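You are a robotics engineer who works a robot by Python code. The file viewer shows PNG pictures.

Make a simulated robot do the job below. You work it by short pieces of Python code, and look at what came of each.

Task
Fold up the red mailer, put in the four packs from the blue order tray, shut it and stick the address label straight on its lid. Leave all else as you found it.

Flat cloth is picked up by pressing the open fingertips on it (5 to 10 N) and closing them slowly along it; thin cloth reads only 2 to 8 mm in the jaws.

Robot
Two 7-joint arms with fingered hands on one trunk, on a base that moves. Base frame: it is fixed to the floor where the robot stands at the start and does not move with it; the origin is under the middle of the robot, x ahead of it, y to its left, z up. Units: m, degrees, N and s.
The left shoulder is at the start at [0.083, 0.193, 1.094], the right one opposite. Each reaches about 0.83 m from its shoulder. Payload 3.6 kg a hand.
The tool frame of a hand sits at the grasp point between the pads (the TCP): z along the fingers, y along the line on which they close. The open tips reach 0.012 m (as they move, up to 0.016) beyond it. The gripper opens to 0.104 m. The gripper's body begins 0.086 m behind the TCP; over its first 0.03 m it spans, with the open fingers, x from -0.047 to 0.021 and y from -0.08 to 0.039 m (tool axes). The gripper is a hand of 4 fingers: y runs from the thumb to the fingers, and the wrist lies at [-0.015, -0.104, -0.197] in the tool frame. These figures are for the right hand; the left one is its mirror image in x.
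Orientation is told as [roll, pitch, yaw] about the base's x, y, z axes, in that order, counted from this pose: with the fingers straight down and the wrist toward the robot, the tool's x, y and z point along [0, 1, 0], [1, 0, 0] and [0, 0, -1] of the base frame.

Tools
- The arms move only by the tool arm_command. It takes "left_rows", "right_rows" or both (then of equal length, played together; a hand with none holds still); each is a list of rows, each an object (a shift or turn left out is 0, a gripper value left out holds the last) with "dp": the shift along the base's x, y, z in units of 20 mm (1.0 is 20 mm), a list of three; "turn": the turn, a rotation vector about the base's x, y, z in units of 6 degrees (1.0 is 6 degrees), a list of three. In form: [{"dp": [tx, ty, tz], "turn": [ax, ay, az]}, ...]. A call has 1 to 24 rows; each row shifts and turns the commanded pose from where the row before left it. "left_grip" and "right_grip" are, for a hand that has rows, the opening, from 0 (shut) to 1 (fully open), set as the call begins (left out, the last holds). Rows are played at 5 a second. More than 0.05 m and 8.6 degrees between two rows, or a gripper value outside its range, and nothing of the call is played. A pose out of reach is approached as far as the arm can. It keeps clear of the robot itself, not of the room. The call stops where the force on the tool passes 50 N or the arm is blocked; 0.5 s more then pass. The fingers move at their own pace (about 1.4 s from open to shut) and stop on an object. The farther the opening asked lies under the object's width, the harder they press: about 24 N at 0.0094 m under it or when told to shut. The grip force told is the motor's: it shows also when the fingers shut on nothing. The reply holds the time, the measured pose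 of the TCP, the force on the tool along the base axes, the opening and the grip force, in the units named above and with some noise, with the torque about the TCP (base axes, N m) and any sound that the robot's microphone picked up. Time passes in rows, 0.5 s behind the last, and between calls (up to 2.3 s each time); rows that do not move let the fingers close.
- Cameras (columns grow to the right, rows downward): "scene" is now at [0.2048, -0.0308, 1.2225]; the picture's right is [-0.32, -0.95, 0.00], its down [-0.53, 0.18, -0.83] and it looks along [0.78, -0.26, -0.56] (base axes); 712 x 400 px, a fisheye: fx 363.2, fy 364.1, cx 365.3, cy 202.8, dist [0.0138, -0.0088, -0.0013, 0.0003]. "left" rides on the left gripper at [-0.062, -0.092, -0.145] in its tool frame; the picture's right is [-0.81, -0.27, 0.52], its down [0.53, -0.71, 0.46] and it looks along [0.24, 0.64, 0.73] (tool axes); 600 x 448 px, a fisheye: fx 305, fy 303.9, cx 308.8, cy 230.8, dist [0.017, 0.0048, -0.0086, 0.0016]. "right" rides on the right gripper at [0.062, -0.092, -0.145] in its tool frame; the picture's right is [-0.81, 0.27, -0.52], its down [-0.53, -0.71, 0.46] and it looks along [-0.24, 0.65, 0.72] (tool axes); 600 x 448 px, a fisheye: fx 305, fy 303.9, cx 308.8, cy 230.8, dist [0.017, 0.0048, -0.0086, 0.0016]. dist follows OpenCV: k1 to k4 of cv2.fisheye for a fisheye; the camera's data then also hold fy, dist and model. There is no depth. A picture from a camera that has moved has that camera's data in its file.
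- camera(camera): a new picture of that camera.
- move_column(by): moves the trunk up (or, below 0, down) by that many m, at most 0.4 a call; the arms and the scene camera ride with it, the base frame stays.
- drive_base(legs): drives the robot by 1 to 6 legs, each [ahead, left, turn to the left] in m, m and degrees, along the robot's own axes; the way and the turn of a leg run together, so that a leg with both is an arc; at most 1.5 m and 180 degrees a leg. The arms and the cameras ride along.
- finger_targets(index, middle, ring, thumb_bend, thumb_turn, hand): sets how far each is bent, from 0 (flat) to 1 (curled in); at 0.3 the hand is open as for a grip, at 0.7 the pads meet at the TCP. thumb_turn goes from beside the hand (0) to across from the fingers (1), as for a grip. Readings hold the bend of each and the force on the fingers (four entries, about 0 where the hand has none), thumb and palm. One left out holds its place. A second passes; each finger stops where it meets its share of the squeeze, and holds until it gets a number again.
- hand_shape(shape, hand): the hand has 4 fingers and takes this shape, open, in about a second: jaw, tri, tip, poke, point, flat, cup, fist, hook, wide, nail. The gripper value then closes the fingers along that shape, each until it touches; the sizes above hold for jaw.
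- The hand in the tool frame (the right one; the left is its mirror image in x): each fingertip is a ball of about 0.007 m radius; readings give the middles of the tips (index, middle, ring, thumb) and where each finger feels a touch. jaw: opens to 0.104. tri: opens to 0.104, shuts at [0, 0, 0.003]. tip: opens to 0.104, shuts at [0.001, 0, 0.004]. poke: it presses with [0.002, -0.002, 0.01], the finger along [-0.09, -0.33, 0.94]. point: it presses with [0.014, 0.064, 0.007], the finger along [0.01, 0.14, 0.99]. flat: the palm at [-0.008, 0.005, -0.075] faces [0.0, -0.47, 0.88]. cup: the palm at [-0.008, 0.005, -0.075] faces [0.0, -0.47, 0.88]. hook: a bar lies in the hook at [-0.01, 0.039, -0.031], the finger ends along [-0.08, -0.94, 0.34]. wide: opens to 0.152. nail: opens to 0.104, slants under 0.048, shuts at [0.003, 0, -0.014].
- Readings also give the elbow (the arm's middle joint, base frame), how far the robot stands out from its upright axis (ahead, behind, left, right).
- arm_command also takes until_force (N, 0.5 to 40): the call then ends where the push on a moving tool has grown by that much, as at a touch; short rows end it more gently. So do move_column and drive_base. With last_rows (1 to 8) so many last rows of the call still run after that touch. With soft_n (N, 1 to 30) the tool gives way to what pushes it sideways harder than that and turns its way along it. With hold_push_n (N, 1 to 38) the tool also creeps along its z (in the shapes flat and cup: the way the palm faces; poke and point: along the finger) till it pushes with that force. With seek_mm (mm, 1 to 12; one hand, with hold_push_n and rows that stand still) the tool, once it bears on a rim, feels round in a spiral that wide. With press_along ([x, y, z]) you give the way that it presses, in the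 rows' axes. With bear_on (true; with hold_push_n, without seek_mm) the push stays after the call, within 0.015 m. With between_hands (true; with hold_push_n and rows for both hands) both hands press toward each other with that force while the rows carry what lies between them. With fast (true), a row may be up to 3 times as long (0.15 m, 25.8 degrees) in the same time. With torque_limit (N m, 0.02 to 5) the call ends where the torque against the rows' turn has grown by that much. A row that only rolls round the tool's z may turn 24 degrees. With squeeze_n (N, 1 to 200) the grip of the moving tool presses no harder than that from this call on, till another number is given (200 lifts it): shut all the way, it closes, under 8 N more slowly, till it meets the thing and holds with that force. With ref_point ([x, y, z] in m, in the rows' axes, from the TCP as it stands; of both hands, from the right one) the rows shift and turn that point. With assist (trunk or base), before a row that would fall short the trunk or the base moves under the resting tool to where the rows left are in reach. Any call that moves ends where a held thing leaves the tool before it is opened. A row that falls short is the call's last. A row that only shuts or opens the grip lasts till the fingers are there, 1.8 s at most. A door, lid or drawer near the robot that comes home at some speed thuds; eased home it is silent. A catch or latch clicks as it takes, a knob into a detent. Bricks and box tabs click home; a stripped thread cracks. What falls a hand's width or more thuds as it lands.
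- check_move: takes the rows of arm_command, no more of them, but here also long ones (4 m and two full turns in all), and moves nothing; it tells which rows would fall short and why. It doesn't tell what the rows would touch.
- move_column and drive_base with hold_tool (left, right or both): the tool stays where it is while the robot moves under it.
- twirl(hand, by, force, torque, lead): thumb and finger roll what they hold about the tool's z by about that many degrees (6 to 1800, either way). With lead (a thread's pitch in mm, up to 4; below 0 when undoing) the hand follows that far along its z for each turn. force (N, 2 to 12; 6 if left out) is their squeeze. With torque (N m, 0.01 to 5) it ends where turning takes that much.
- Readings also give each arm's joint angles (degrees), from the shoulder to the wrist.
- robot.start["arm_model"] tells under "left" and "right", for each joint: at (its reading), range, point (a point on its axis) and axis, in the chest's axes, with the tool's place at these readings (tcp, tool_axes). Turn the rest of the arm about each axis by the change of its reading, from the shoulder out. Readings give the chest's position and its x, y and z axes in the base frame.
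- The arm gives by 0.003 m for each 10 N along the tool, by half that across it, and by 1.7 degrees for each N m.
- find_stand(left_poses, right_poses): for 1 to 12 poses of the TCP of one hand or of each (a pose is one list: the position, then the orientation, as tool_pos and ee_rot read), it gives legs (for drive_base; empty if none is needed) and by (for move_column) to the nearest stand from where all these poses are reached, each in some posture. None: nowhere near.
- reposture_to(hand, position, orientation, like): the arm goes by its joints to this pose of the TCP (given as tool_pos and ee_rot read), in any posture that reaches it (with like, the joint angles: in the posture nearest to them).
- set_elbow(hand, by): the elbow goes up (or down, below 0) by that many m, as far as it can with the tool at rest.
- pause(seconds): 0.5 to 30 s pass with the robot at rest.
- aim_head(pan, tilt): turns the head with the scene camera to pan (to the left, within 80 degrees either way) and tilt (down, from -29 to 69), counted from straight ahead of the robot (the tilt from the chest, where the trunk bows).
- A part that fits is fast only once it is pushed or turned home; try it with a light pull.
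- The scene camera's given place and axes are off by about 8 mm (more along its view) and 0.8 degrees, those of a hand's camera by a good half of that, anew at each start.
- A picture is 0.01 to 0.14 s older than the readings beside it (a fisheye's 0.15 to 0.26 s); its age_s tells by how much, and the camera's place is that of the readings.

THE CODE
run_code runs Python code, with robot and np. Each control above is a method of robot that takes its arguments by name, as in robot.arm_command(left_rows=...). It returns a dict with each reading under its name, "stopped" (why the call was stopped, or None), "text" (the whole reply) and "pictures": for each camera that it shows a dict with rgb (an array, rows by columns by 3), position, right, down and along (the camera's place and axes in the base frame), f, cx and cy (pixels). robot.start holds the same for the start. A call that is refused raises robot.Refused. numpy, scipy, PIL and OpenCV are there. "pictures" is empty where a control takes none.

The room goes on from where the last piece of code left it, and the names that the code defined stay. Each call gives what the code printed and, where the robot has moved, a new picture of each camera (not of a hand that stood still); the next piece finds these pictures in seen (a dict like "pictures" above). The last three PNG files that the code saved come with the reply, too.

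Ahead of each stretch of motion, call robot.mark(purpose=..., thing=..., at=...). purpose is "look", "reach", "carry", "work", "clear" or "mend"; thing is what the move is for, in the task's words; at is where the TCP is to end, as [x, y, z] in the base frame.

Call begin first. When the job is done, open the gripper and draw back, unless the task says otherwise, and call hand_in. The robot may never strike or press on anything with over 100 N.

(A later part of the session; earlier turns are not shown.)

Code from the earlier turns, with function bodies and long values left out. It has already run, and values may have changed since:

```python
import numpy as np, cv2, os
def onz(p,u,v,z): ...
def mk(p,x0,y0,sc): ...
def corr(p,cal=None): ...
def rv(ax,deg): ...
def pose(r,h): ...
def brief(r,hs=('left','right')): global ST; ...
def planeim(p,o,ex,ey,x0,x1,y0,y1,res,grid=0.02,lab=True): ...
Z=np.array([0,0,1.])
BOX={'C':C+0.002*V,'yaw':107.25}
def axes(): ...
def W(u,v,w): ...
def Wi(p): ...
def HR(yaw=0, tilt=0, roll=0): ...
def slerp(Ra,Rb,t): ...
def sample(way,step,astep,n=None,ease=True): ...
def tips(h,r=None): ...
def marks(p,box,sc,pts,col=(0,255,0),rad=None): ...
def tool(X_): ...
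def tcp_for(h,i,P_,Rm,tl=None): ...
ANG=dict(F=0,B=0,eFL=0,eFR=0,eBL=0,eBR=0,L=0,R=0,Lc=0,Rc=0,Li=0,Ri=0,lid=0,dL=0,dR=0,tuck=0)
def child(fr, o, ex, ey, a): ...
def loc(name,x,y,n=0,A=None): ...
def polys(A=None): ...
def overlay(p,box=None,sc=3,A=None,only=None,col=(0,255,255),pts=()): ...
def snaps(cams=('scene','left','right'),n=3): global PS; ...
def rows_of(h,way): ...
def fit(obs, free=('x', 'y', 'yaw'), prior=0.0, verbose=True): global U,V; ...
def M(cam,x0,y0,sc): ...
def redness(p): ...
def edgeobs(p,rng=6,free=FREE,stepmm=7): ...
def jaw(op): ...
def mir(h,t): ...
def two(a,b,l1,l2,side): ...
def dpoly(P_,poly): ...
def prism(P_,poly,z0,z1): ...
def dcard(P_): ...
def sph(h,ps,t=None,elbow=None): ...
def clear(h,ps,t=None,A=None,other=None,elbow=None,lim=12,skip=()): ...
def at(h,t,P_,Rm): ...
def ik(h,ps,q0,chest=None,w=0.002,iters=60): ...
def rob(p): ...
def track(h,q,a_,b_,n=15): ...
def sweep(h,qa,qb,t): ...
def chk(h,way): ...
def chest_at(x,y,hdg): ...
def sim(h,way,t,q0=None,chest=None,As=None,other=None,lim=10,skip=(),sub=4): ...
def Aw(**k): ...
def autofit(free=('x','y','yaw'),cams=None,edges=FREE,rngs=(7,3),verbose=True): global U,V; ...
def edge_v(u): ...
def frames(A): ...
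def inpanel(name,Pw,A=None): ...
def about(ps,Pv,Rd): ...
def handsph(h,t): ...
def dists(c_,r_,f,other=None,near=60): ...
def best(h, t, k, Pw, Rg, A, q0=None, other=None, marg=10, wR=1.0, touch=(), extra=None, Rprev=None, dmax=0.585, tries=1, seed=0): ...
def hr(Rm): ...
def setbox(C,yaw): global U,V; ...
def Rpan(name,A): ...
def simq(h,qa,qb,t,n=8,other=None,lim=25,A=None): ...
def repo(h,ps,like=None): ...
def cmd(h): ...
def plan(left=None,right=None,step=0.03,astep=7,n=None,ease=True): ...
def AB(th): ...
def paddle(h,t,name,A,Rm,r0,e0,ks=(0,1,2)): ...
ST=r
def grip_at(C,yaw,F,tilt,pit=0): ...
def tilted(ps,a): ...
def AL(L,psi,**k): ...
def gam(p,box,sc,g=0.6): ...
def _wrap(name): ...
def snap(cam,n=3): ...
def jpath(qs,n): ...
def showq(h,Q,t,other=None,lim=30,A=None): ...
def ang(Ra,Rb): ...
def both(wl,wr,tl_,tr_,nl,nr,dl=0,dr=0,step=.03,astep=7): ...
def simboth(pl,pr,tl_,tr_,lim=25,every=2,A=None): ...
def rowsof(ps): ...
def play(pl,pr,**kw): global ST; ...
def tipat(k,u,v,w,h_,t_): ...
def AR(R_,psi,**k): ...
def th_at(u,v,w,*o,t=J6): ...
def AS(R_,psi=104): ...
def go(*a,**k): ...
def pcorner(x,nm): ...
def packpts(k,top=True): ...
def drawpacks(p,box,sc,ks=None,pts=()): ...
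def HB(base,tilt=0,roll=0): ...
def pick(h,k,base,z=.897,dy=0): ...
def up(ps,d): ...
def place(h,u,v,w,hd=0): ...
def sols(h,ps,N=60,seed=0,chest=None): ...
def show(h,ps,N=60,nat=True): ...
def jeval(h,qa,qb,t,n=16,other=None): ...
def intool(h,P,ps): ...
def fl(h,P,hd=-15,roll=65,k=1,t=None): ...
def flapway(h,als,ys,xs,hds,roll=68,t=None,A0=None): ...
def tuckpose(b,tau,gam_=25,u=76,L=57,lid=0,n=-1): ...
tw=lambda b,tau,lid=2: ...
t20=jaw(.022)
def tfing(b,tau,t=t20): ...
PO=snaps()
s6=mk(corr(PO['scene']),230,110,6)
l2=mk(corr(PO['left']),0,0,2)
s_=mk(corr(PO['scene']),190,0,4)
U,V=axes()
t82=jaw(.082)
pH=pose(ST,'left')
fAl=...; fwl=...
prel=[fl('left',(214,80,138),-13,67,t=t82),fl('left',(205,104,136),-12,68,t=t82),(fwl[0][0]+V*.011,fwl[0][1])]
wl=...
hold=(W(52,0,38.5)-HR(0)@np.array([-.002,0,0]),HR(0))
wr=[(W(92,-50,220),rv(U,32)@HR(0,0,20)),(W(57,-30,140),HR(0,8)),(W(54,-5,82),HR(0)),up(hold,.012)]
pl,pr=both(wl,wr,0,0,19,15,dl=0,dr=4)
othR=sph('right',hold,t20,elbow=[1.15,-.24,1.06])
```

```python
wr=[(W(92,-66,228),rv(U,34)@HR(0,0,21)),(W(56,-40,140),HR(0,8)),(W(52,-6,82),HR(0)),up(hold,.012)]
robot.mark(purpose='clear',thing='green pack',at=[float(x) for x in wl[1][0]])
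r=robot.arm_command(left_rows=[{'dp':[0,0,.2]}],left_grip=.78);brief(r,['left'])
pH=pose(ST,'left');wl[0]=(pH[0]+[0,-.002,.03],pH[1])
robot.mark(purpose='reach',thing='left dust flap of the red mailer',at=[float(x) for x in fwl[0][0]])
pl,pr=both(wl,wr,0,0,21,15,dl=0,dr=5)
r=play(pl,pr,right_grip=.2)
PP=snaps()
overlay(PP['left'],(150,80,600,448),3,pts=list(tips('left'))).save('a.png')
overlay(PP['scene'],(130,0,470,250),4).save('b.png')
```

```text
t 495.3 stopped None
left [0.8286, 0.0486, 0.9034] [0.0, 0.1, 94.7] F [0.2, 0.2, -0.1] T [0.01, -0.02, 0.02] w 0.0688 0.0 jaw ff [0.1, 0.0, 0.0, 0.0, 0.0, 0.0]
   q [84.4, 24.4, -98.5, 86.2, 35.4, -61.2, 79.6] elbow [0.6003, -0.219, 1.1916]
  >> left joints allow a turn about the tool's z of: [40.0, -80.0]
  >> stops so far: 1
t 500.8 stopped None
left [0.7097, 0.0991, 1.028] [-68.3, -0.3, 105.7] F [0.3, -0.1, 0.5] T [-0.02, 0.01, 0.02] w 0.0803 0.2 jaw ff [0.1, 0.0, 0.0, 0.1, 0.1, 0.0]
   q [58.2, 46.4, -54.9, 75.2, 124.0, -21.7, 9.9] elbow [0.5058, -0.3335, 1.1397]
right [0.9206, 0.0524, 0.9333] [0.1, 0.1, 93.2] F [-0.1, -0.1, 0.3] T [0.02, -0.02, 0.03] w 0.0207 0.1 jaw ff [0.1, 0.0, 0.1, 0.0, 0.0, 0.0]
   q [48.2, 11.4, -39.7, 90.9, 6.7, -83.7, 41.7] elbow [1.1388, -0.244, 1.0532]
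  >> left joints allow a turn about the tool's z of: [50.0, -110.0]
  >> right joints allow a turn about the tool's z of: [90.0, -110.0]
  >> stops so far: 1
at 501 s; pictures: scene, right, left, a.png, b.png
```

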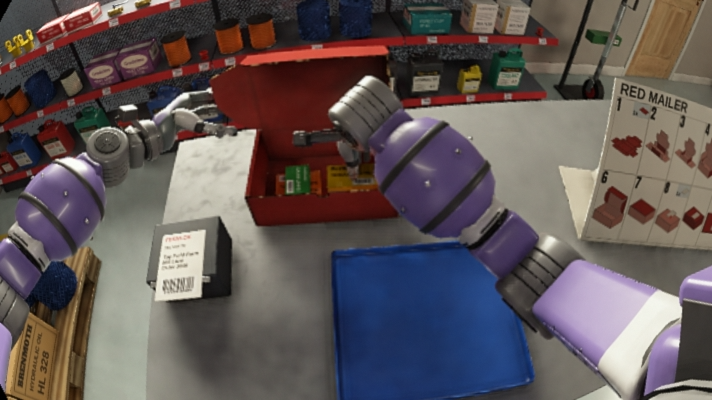

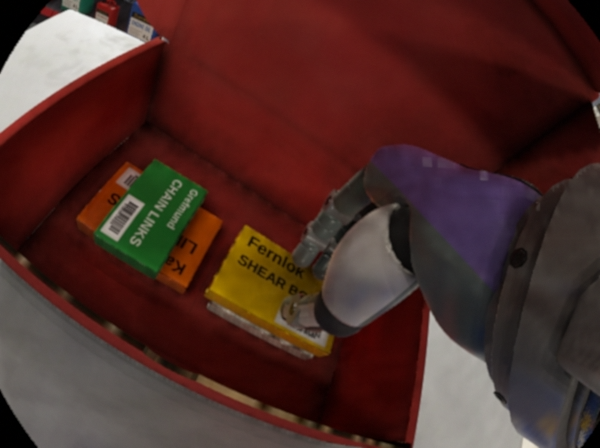

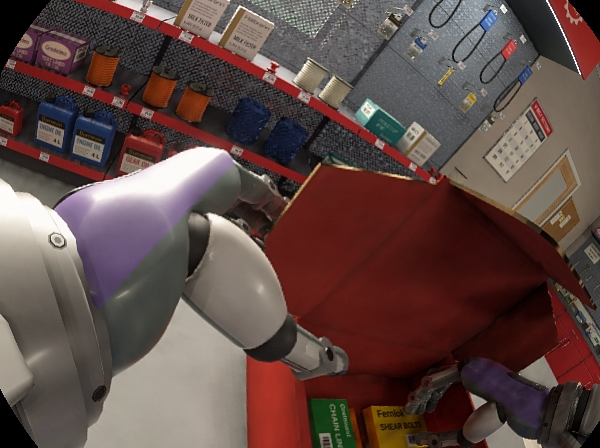

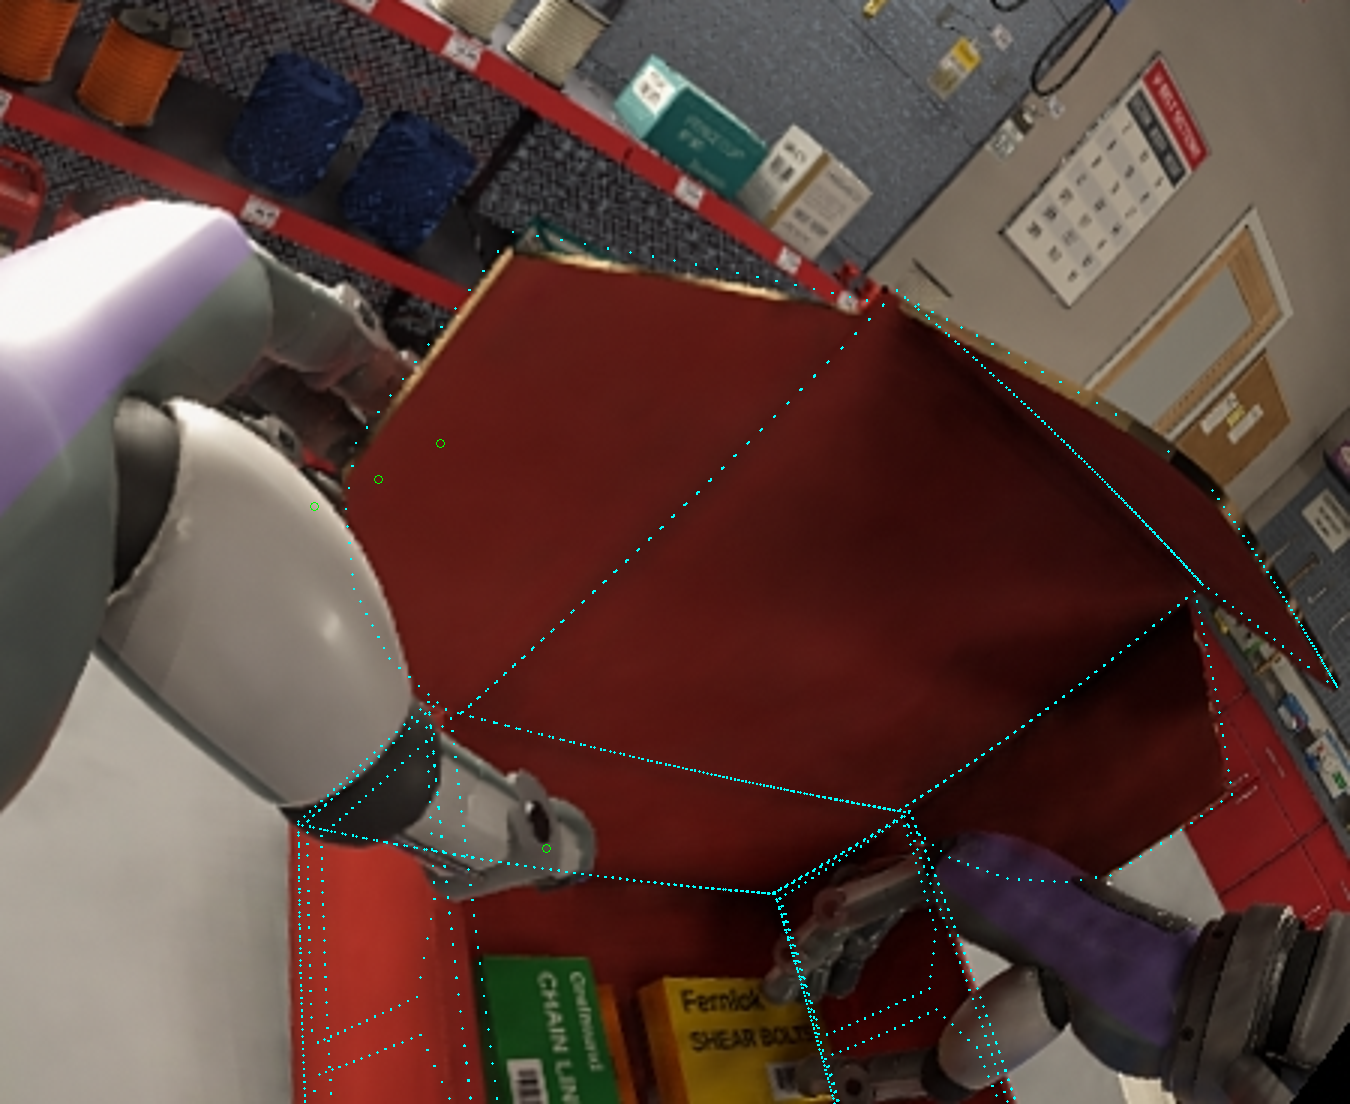

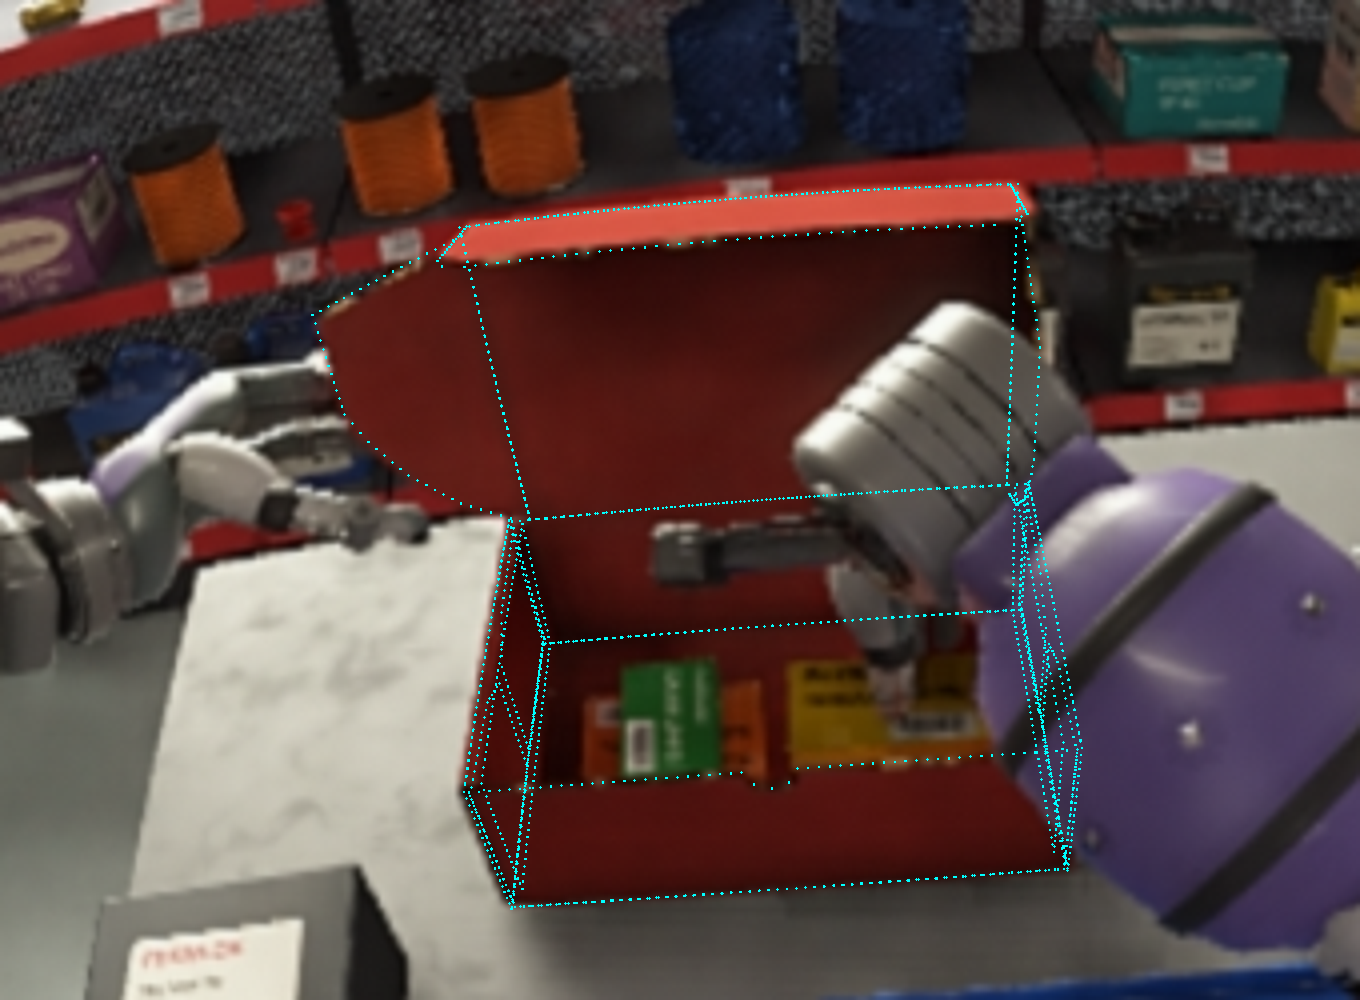

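```python
robot.mark(purpose='work',thing='hold the red mailer down',at=[float(x) for x in hold[0]])
r=go(right=[up(hold,-.005)],step=.005,until_force=3,ease=False)
r=robot.arm_command(right_rows=[{'dp':[0,0,0]}]*3,hold_push_n=15,bear_on=True);brief(r,['right'])
if r['right_force'][2]>10:
    fwl=[];fAl=[]
    for a,y,x,hd,ld in zip([0,12,28,45,60,75,90,103,116,131],[56,56,55,54,53,53,53,53,54,55],[52,52,52,52,52,53,54,56,57,58],[-12,-12,-12,-12,-12,-13,-14,-16,-19,-22],[0,4,6,6,6,6,5,4,2,0]):
        w_,A_=flapway('left',[a],[y],[x],[hd],t=t82,A0=Aw(lid=ld));fwl+=w_;fAl+=A_
    robot.mark(purpose='work',thing='fold the left dust flap of the red mailer',at=[float(x) for x in fwl[-1][0]])
    r=go(left=fwl,step=.011,still=1);print(r['right_force'])
    PQ=snaps()
    A=Aw(dL=131)
    overlay(PQ['left'],(150,80,600,448),3,A=A,pts=list(tips('left'))).save('a.png')
    overlay(PQ['scene'],(130,0,470,250),4,A=A).save('b.png')
    overlay(PQ['right'],(0,0,400,300),3,A=A).save('c.png')
```

```text
t 502.2 stopped stopped in row 4 (right hand): the force on the tool changed by as much as was asked; the commanded pose now lies on the row's line, as far along as the tool got
right [0.9188, 0.0574, 0.9204] [0.1, 0.1, 93.2] F [0.1, 0.3, 1.1] T [0.02, 0.02, -0.04] w 0.022 0.0 jaw ff [0.7, 0.0, 0.0, 0.0, 0.1, 0.0]
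   q [48.0, 10.9, -39.9, 88.6, 6.0, -81.5, 41.7] elbow [1.1383, -0.2467, 1.0508]
  >> right_touch: [[0.0098, 0.018, 0.0112], -, -, -]
  >> right joints allow a turn about the tool's z of: [90.0, -110.0]
  >> stops so far: 1
  >> stopped in row 4 (right hand): the force on the tool changed by as much as was asked; the commanded pose now lies on the row's line, as far along as the tool got
t 503.3 stopped None
right [0.9181, 0.0572, 0.9223] [0.4, -0.2, 93.3] F [1.2, -1.4, 16.0] T [-0.14, 0.07, -0.02] w 0.0205 2.6 jaw ff [5.0, 0.1, 0.0, 0.0, 11.1, 0.0]
   q [47.8, 10.8, -39.7, 88.5, 5.9, -80.8, 41.7] elbow [1.1348, -0.2486, 1.0481]
  >> right_touch: [[0.0101, 0.0179, 0.0127], -, -, [0.0026, -0.022, 0.0124]]
  >> right joints allow a turn about the tool's z of: [90.0, -110.0]
  >> stops so far: 1
t 506.8 stopped None
left [0.8002, 0.0356, 1.0367] [-67.9, 0.1, 115.6] F [-1.9, -1.3, -0.9] T [0.04, -0.03, 0.08] w 0.08 0.0 jaw ff [2.1, 0.0, 0.0, 0.1, 0.1, 0.0]
   q [92.2, 51.5, -113.8, 107.4, 148.2, 29.7, 12.6] elbow [0.4838, -0.3005, 1.2411]
  >> left_touch: [[-0.0096, 0.0507, 0.0114], -, -, -]
  >> right_touch: [[0.0091, 0.0158, 0.0126], -, -, [0.003, -0.0211, 0.0128]]
  >> left joints allow a turn about the tool's z of: [290.0, -10.0]
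  >> stops so far: 1
[1.1, -1.1, 14.1]
at 507 s; pictures: scene, right, left, a.png, b.png, c.png
```

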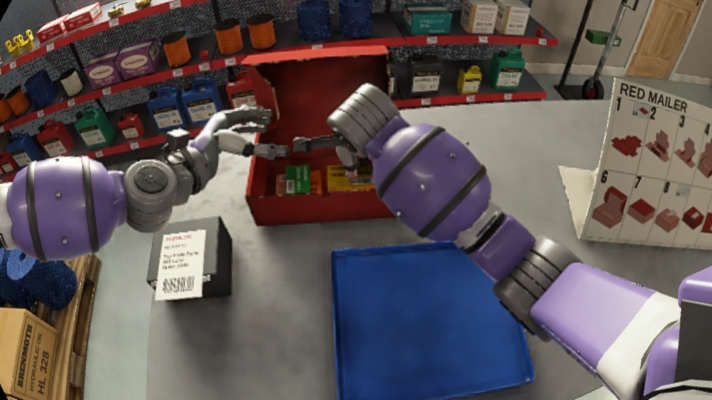

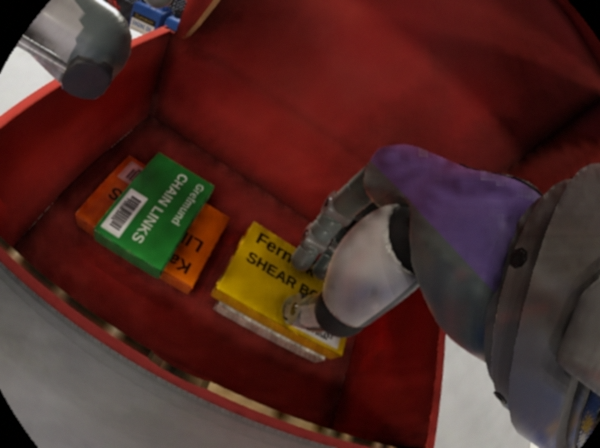

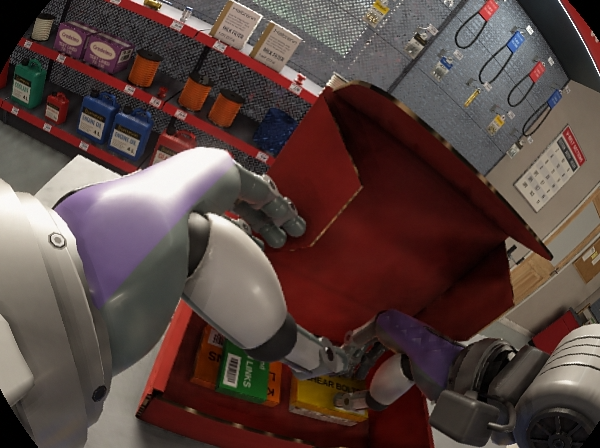

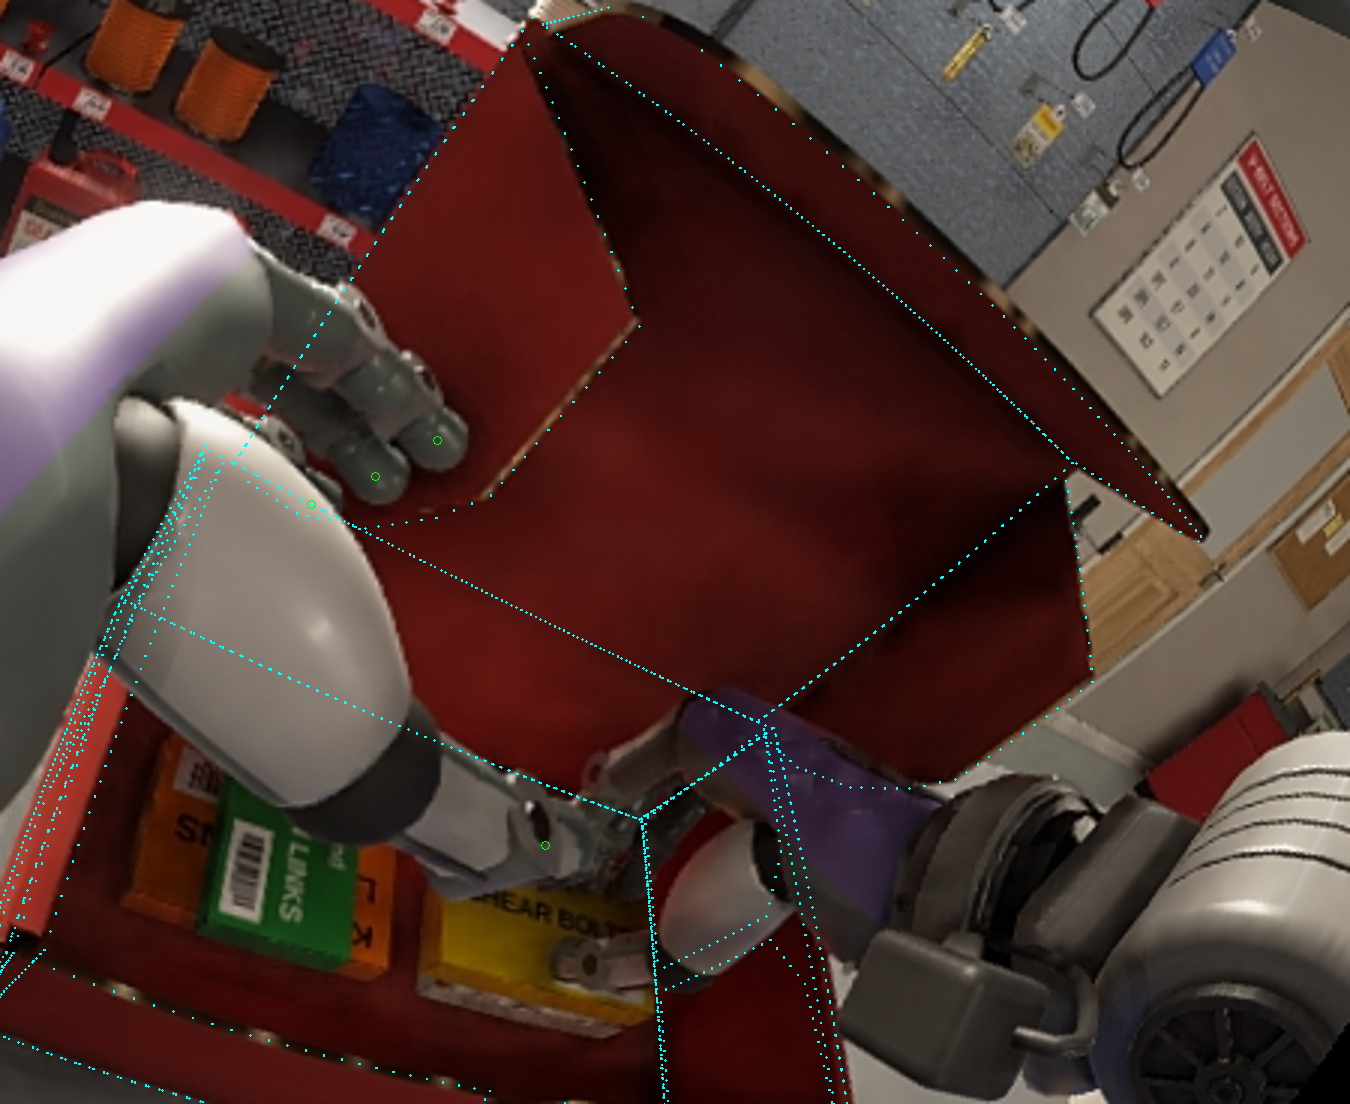

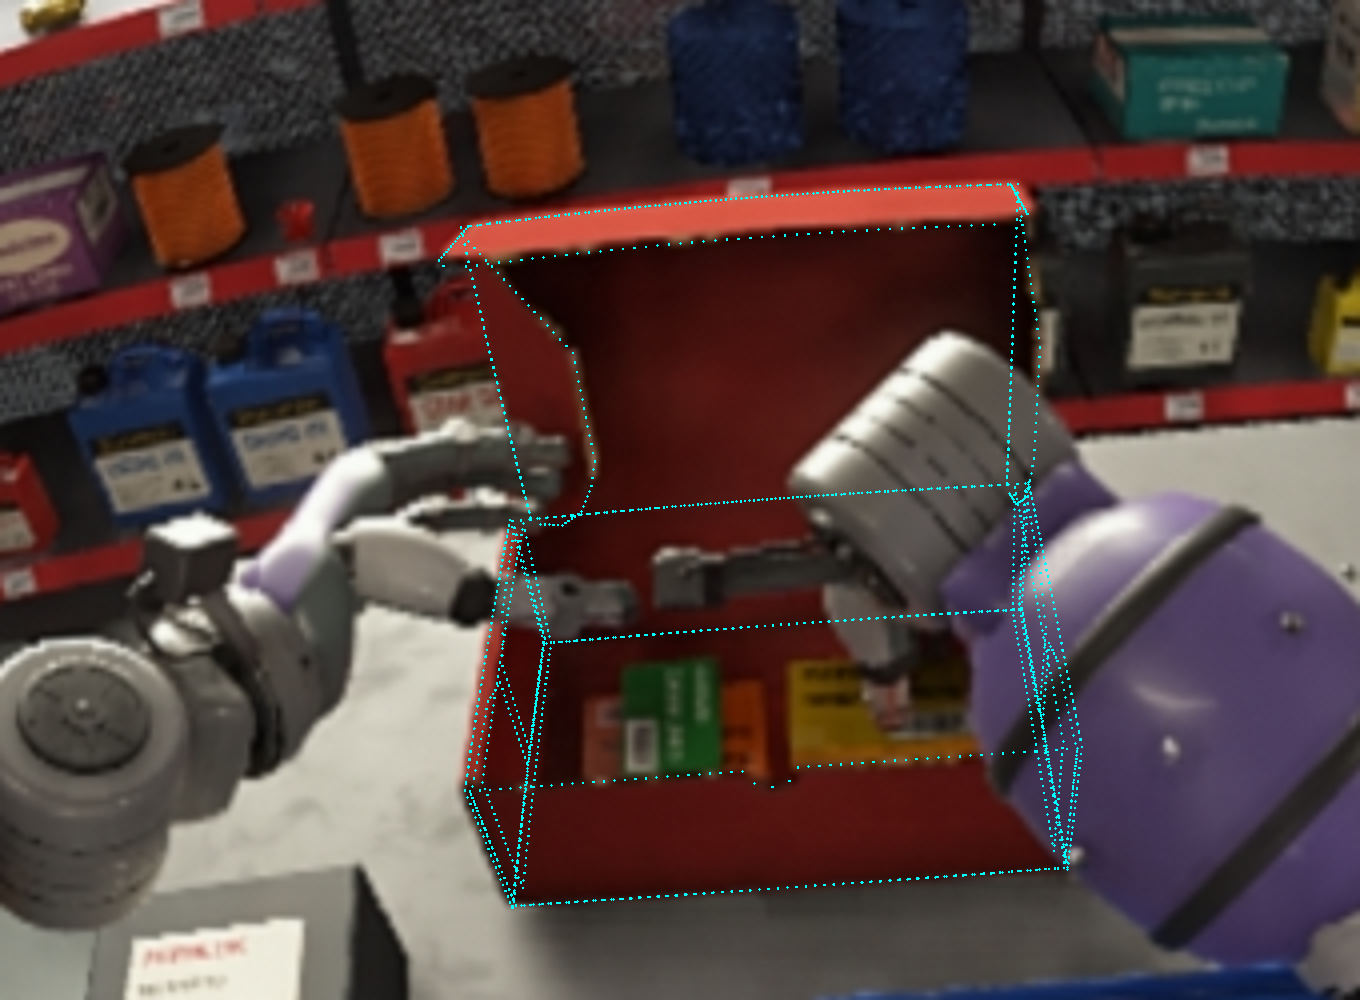

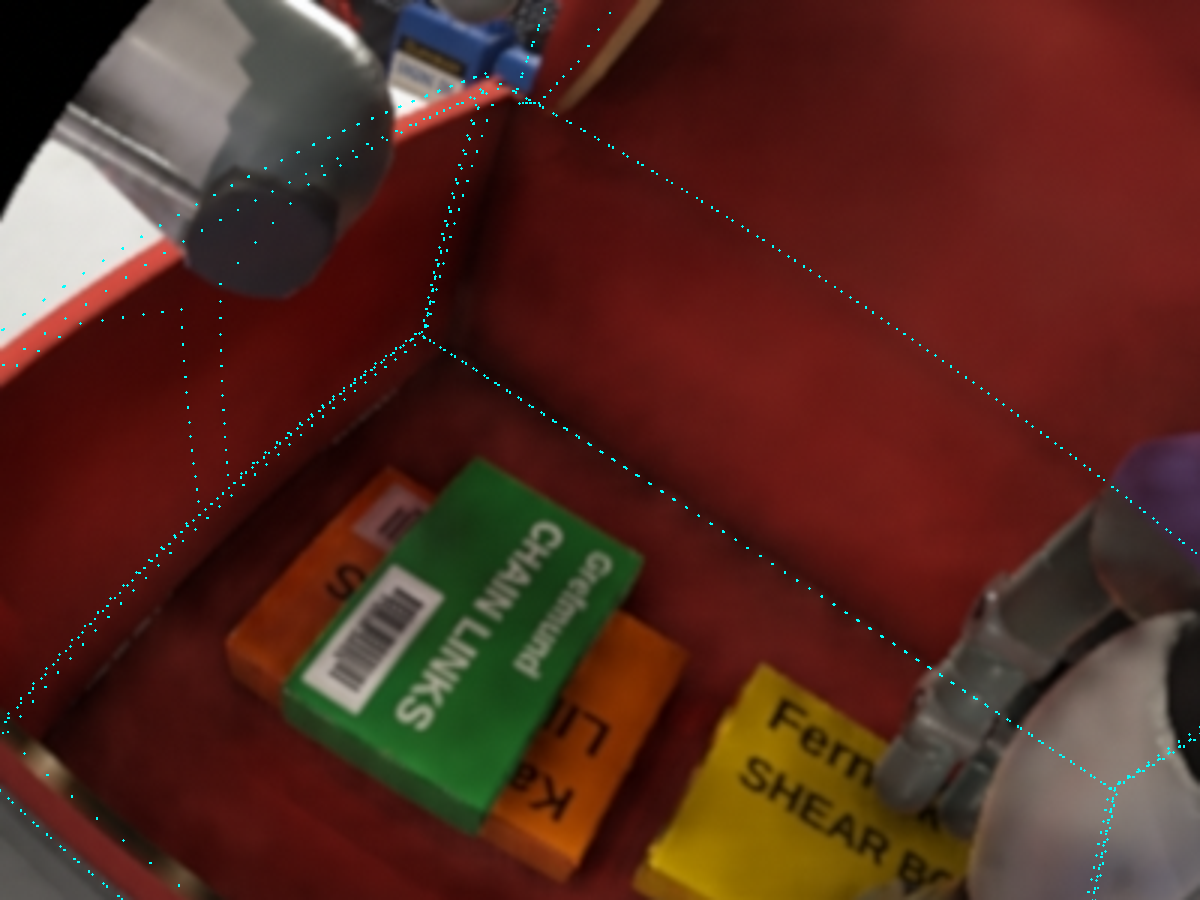

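```python
ANG.update(dL=88,dR=90,tuck=74,lid=0)
t47=jaw(.047)
def strad(phi,beta,x=146,u=40,t=t47,gam_=0):
    A=Aw(lid=phi,tuck=beta);F_=loc('lid',u,x,-9.2,A);d=np.linalg.norm((t[1]-t[3])[1:])*1e3
    Ls=np.linspace(5,72,400);T_=np.array([loc('tuck',u,L,-9.9,A) for L in Ls]);i=np.argmin(np.abs(np.linalg.norm(T_-F_,axis=1)-d))
    y=(F_-T_[i])/d;tau=np.degrees(np.arctan2(y[2],y[1]))+np.degrees(np.arctan2(t[1][2]-t[3][2],t[1][1]-t[3][1]))
    return at('right',t[3],W(*T_[i]),HR(0,tau)),A,Ls[i],tau
SB=[strad(*a) for a in ((0,100,148),(12,98,147),(25,94,146),(40,90,145),(54,90,145),(58,100,145),(60.5,107,145),(68.5,105,145))]
for ps,A,L,tau in SB:print(A['lid'],A['tuck'],'L %.0f tilt %.0f'%(L,tau),Wi(ps[0]).round(),'tip',loc('tuck',0,72,-2,A).round(1))
b0=SB[0][0]
wrB=[up(pose(ST,'right'),.025),(W(50,-22,125),HR(0)),(W(46,-62,235),HR(0,4)),(W(42,-30,305),HR(0,-4)),(b0[0]+V*.002+Z*.055,b0[1]),(b0[0]+V*.003+Z*.028,b0[1])]
t10=jaw(.012)
def landA(phi,x=20,u=-50,up_=0):
    A=Aw(lid=phi);return up(at('left',t10[3],W(*loc('lid',u,x,-9.9,A)),HR(-42,0,-6)),up_)
relL=flapway('left',[116,100,86,72],[54,53,53,55],[57,56,55,55],[-20,-17,-14,-12],t=t82)[0]
waitL=(W(-178,45,165),HR(-25,0,-30))
q=sim('right',wrB+[s[0] for s in SB],t47,As=[ANG]*len(wrB)+[s[1] for s in SB],lim=20)
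print(chk('right',wrB+[s[0] for s in SB]))
wlA=[waitL,(W(-110,72,150),HR(-36,0,-14)),landA(54,up_=.012),landA(54)]
q=sim('left',relL+wlA,t10,As=[Aw(dL=a) for a in(116,100,88,88)]+[ANG]+[SB[4][1]]*3,other=sph('right',SB[4][0],t47,elbow=[1.2,-.28,1.05]),lim=25)
print(chk('left',relL+wlA))
```

```text
0 100 L 51 tilt -9 [ 40.  61. 240.] tip [  0.   10.2 231.5]
12 98 L 50 tilt 0 [ 40.  29. 233.] tip [  0.  -19.9 215.8]
25 94 L 49 tilt 9 [ 40.  -3. 219.] tip [  0.  -49.6 193.9]
40 90 L 48 tilt 19 [ 40. -35. 194.] tip [  0.  -77.1 160.1]
54 90 L 48 tilt 33 [ 40. -58. 162.] tip [  0.  -91.1 119.4]
58 100 L 50 tilt 46 [ 40. -61. 148.] tip [  0.  -82.2 101.2]
60.5 107 L 52 tilt 55 [ 40. -61. 139.] tip [  0.  -74.4  91.4]
68.5 105 L 51 tilt 61 [ 40. -69. 120.] tip [  0.  -76.6  70. ]
0 [ 50  11 -39  91   7 -85  41] err 0 d 0.462 [ 1.14 -0.24  1.06] {'f1-lid': 20, 'f2-lid': 17, 'f0-lid': 19, 'palm-dR': 18}
1 [ 52  11 -37 101   9 -97  41] err 0 d 0.426 [ 1.14 -0.23  1.06] {'palm-dR': 19}
2 [  63   13  -40  116   16 -115   47] err 0 d 0.370 [ 1.14 -0.19  1.11] {'f1-tuck': 17, 'f2-tuck': 15, 'f0-tuck': 17}
3 [  84   15  -45   98   38 -115   53] err 0 d 0.438 [ 1.14 -0.15  1.21] {}
4 [  92    7  -46   64   38 -100   39] err 0 d 0.541 [ 1.1  -0.14  1.25] {}
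5 [ 89   8 -47  65  37 -98  39] err 0 d 0.538 [ 1.11 -0.14  1.24] {'t2-lid': 16, 't1-lid': 13, 't0-lid': 14, 't2-tuck': 15, 'th-tuck': 15, 't3-tuck': 5, 't1-tuck': 12, 't0-tuck': 13}
6 [ 86   9 -48  68  36 -97  41] err 0 d 0.532 [ 1.11 -0.14  1.22] {'t2-lid': 1, 'f1-lid': 6, 'f2-lid': 8, 'f0-lid': 7, 't1-lid': 0, 't0-lid': 0, 't2-tuck': 5, 'f1-tuck': 9, 'f2-tuck': 10, 'f0-tuck': 9, 'th-tuck': 11, 't3-tuck': 0, 't1-tuck': 7, 't0-tuck': 7}
7 [ 78  15 -50  89  30 -98  49] err 0 d 0.469 [ 1.15 -0.16  1.18] {'t2-lid': 1, 'f1-lid': 7, 'f2-lid': 8, 'f0-lid': 7, 't1-lid': 0, 't0-lid': 0, 't2-tuck': 6, 'f1-tuck': 9, 'f2-tuck': 10, 'f0-tuck': 9, 'th-tuck': 11, 't3-tuck': 0, 't1-tuck': 8, 't0-tuck': 7}
8 [ 72  20 -53 105  22 -98  57] err 0 d 0.413 [ 1.17 -0.17  1.15] {'t2-lid': 1, 'f1-lid': 7, 'f2-lid': 9, 'f0-lid': 8, 't1-lid': 0, 't0-lid': 0, 't2-tuck': 7, 'f1-tuck': 10, 'f2-tuck': 11, 'f0-tuck': 10, 'th-tuck': 11, 't3-tuck': 0, 't1-tuck': 9, 't0-tuck': 8}
9 [ 64  25 -59 118   7 -96  64] err 0 d 0.361 [ 1.2  -0.2   1.12] {'t2-lid': 1, 'f1-lid': 8, 'f2-lid': 10, 'f0-lid': 8, 't1-lid': 0, 't0-lid': 0, 't2-tuck': 8, 'f1-tuck': 11, 'f2-tuck': 12, 'f0-tuck': 12, 'th-tuck': 11, 't3-tuck': 0, 't1-tuck': 10, 't0-tuck': 9}
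10 [ 56  29 -69 123 -17 -90  73] err 0 d 0.337 [ 1.22 -0.23  1.09] {'t2-lid': 1, 'f1-lid': 8, 'f2-lid': 10, 'f0-lid': 8, 't1-lid': 0, 't0-lid': 0, 't2-tuck': 8, 'f1-tuck': 11, 'f2-tuck': 12, 'f0-tuck': 12, 'th-tuck': 11, 't3-tuck': 0, 't1-tuck': 10, 't0-tuck': 9}
11 [ 52  30 -76 120 -37 -85  81] err 0 d 0.350 [ 1.23 -0.25  1.07] {'t2-lid': 1, 'f1-lid': 7, 'f2-lid': 8, 'f0-lid': 7, 't1-lid': 0, 't0-lid': 0, 't2-tuck': 7, 'f1-tuck': 10, 'f2-tuck': 10, 'f0-tuck': 10, 'th-tuck': 11, 't3-tuck': 0, 't1-tuck': 10, 't0-tuck': 9}
12 [ 49  30 -81 115 -51 -83  88] err 0 d 0.371 [ 1.23 -0.26  1.06] {'t2-lid': 0, 'f1-lid': 6, 'f2-lid': 7, 'f0-lid': 6, 't1-lid': 0, 't0-lid': 0, 't2-tuck': 7, 'f1-tuck': 9, 'f2-tuck': 9, 'f0-tuck': 9, 'th-tuck': 11, 't3-tuck': 0, 't1-tuck': 10, 't0-tuck': 9}
13 [ 47  29 -84 109 -61 -83  96] err 0 d 0.395 [ 1.22 -0.27  1.05] {'th-F': 8, 't3-F': 3, 't2-lid': 1, 'f1-lid': 6, 'f2-lid': 7, 'f0-lid': 6, 't1-lid': 0, 't0-lid': 0, 't2-tuck': 7, 'f1-tuck': 9, 'f2-tuck': 9, 'f0-tuck': 9, 'th-tuck': 11, 't3-tuck': 0, 't1-tuck': 10, 't0-tuck': 9}
every row is in reach
0 [  90   55 -112  106  142   24   16] err 0 d 0.407 [ 0.47 -0.32  1.24] {'f1-dL': 19, 'f0-dL': 12, 't1-dL': 19, 't0-dL': 12}
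1 [  86   58 -105  103  133   16   22] err 0 d 0.418 [ 0.47 -0.34  1.23] {'f1-dL': 14, 'f0-dL': 6, 't1-dL': 15, 't0-dL': 7}
2 [ 75  60 -90 100 117   5  32] err 0 d 0.433 [ 0.46 -0.35  1.2 ] {'t2-dL': 24, 'f1-dL': 12, 'f2-dL': 24, 'f0-dL': 3, 't1-dL': 12, 't0-dL': 5}
3 [ 57  58 -65  96 112  -8  28] err 0 d 0.446 [ 0.47 -0.37  1.16] {'f1-dL': 21, 'f0-dL': 14, 't1-dL': 17, 't0-dL': 8}
4 [ 82  38 -62  55 105 -63 -13] err 0 d 0.559 [ 0.54 -0.26  1.21] {}
5 [ 87  27 -69  53  94 -60 -17] err 0 d 0.564 [ 0.59 -0.22  1.22] {}
6 [ 86  17 -74  50  87 -54 -18] err 0 d 0.570 [ 0.64 -0.2   1.21] {'t0-B': 24, 'th-lid': 16, 't3-lid': 10, 't1-lid': 24, 't0-lid': 20}
7 [ 85  17 -74  48  87 -53 -19] err 0 d 0.572 [ 0.64 -0.2   1.21] {'f1-B': 25, 'f0-B': 21, 'th-B': 25, 't3-B': 15, 't1-B': 15, 't0-B': 13, 'f1-lid': 24, 'f0-lid': 19, 'th-lid': 7, 't3-lid': 0, 't1-lid': 15, 't0-lid': 10}
every row is in reach
at 507 s; pictures: scene
```

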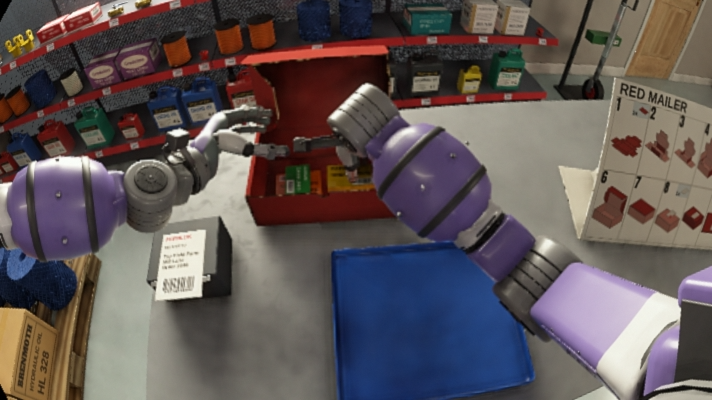

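```python
robot.mark(purpose='clear',thing='left dust flap',at=[float(x) for x in waitL[0]])
r=go(left=relL,step=.014,quiet=True)
robot.mark(purpose='reach',thing='lid of the red mailer',at=[float(x) for x in b0[0]])
pr0=cmd('right')
wrB=[up(pose(ST,'right'),.025),(W(50,-22,125),HR(0,3)),(W(46,-62,232),HR(0,14)),(W(42,-34,303),HR(0,6)),(b0[0]-V*.01+Z*.062,HR(0,-7)),(b0[0]+V*.003+Z*.032,b0[1])]
pl=[pose(ST,'left')]+sample([pose(ST,'left'),(W(-160,15,155),HR(-5,0,-52)),waitL],.03,7,10)
pr=[pr0]+sample([pr0]+wrB,.03,7,16);pl+=[pl[-1]]*(len(pr)-len(pl))
simboth(pl,pr,jaw(.04),t47,lim=14)
r=play(pl,pr,left_grip=.12,right_grip=.45)
PR=snaps()
overlay(PR['left'],(150,80,600,448),3).save('a.png')
overlay(PR['scene'],(130,0,470,250),4,pts=list(tips('right'))).save('b.png')
overlay(PR['right'],(50,150,450,448),3,pts=list(tips('right'))).save('c.png')
print(Wi(tips('right')).round(1))
```

```text
0 [ 54  56 -61  95 111 -10  28] [ 47  11 -40  87   5 -79  42] 0 0 {'t1-dL': 11, 't0-dL': 6} | R {}
2 [ 57  54 -57  89 113 -23  20] [ 50  11 -39  92   7 -86  41] 0 0 {} | R {}
4 [ 64  50 -56  79 113 -39  11] [ 50  12 -38 103   7 -95  42] 0 0 {} | R {}
6 [ 71  46 -58  70 110 -49   3] [  52   12  -39  113    5 -101   43] 0 0 {} | R {}
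8 [ 77  41 -60  62 107 -58  -6] [  54   12  -39  121    2 -108   43] 0 0 {} | R {}
10 [ 82  37 -62  55 105 -63 -13] [  65    9  -36  115   10 -115   42] 0 0 {} | R {}
12 [ 82  37 -62  55 105 -63 -13] [  80   13  -43  100   29 -112   49] 0 0 {} | R {}
14 [ 82  37 -62  55 105 -63 -13] [  87    8  -42   75   32 -105   40] 0 0 {} | R {}
16 [ 82  37 -62  55 105 -63 -13] [  88    6  -42   65   33 -100   37] 0 0 {} | R {'t3-tuck': 8}
t 513.7 stopped None
left [0.688, 0.0893, 1.0486] [-30.1, 0.3, 68.7] F [-0.3, 0.2, 0.0] T [-0.02, 0.04, -0.01] w 0.0128 0.1 jaw ff [0.0, 0.0, 0.2, 0.0, 0.0, 0.0]
   q [81.8, 37.8, -61.2, 55.8, 104.4, -63.5, -12.0] elbow [0.54, -0.2571, 1.2071]
right [0.9064, 0.1178, 1.1536] [-0.4, 10.0, 93.0] F [-0.1, -0.1, -0.7] T [-0.01, 0.01, 0.02] w 0.0468 0.0 jaw ff [0.0, 0.1, 0.0, 0.0, 0.0, 0.0]
   q [93.7, 10.8, -55.5, 65.1, 45.7, -96.1, 43.4] elbow [1.1174, -0.1353, 1.2557]
  >> left joints allow a turn about the tool's z of: [20.0, -110.0]
  >> right joints allow a turn about the tool's z of: [50.0, -70.0]
  >> stops so far: 1
[[ 33.9  90.9 261.8]
 [ 52.3  91.8 261.9]
 [ 69.3  92.2 266.7]
 [ 40.3  30.5 274.4]]
at 514 s; pictures: scene, right, left, a.png, b.png, c.png
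```

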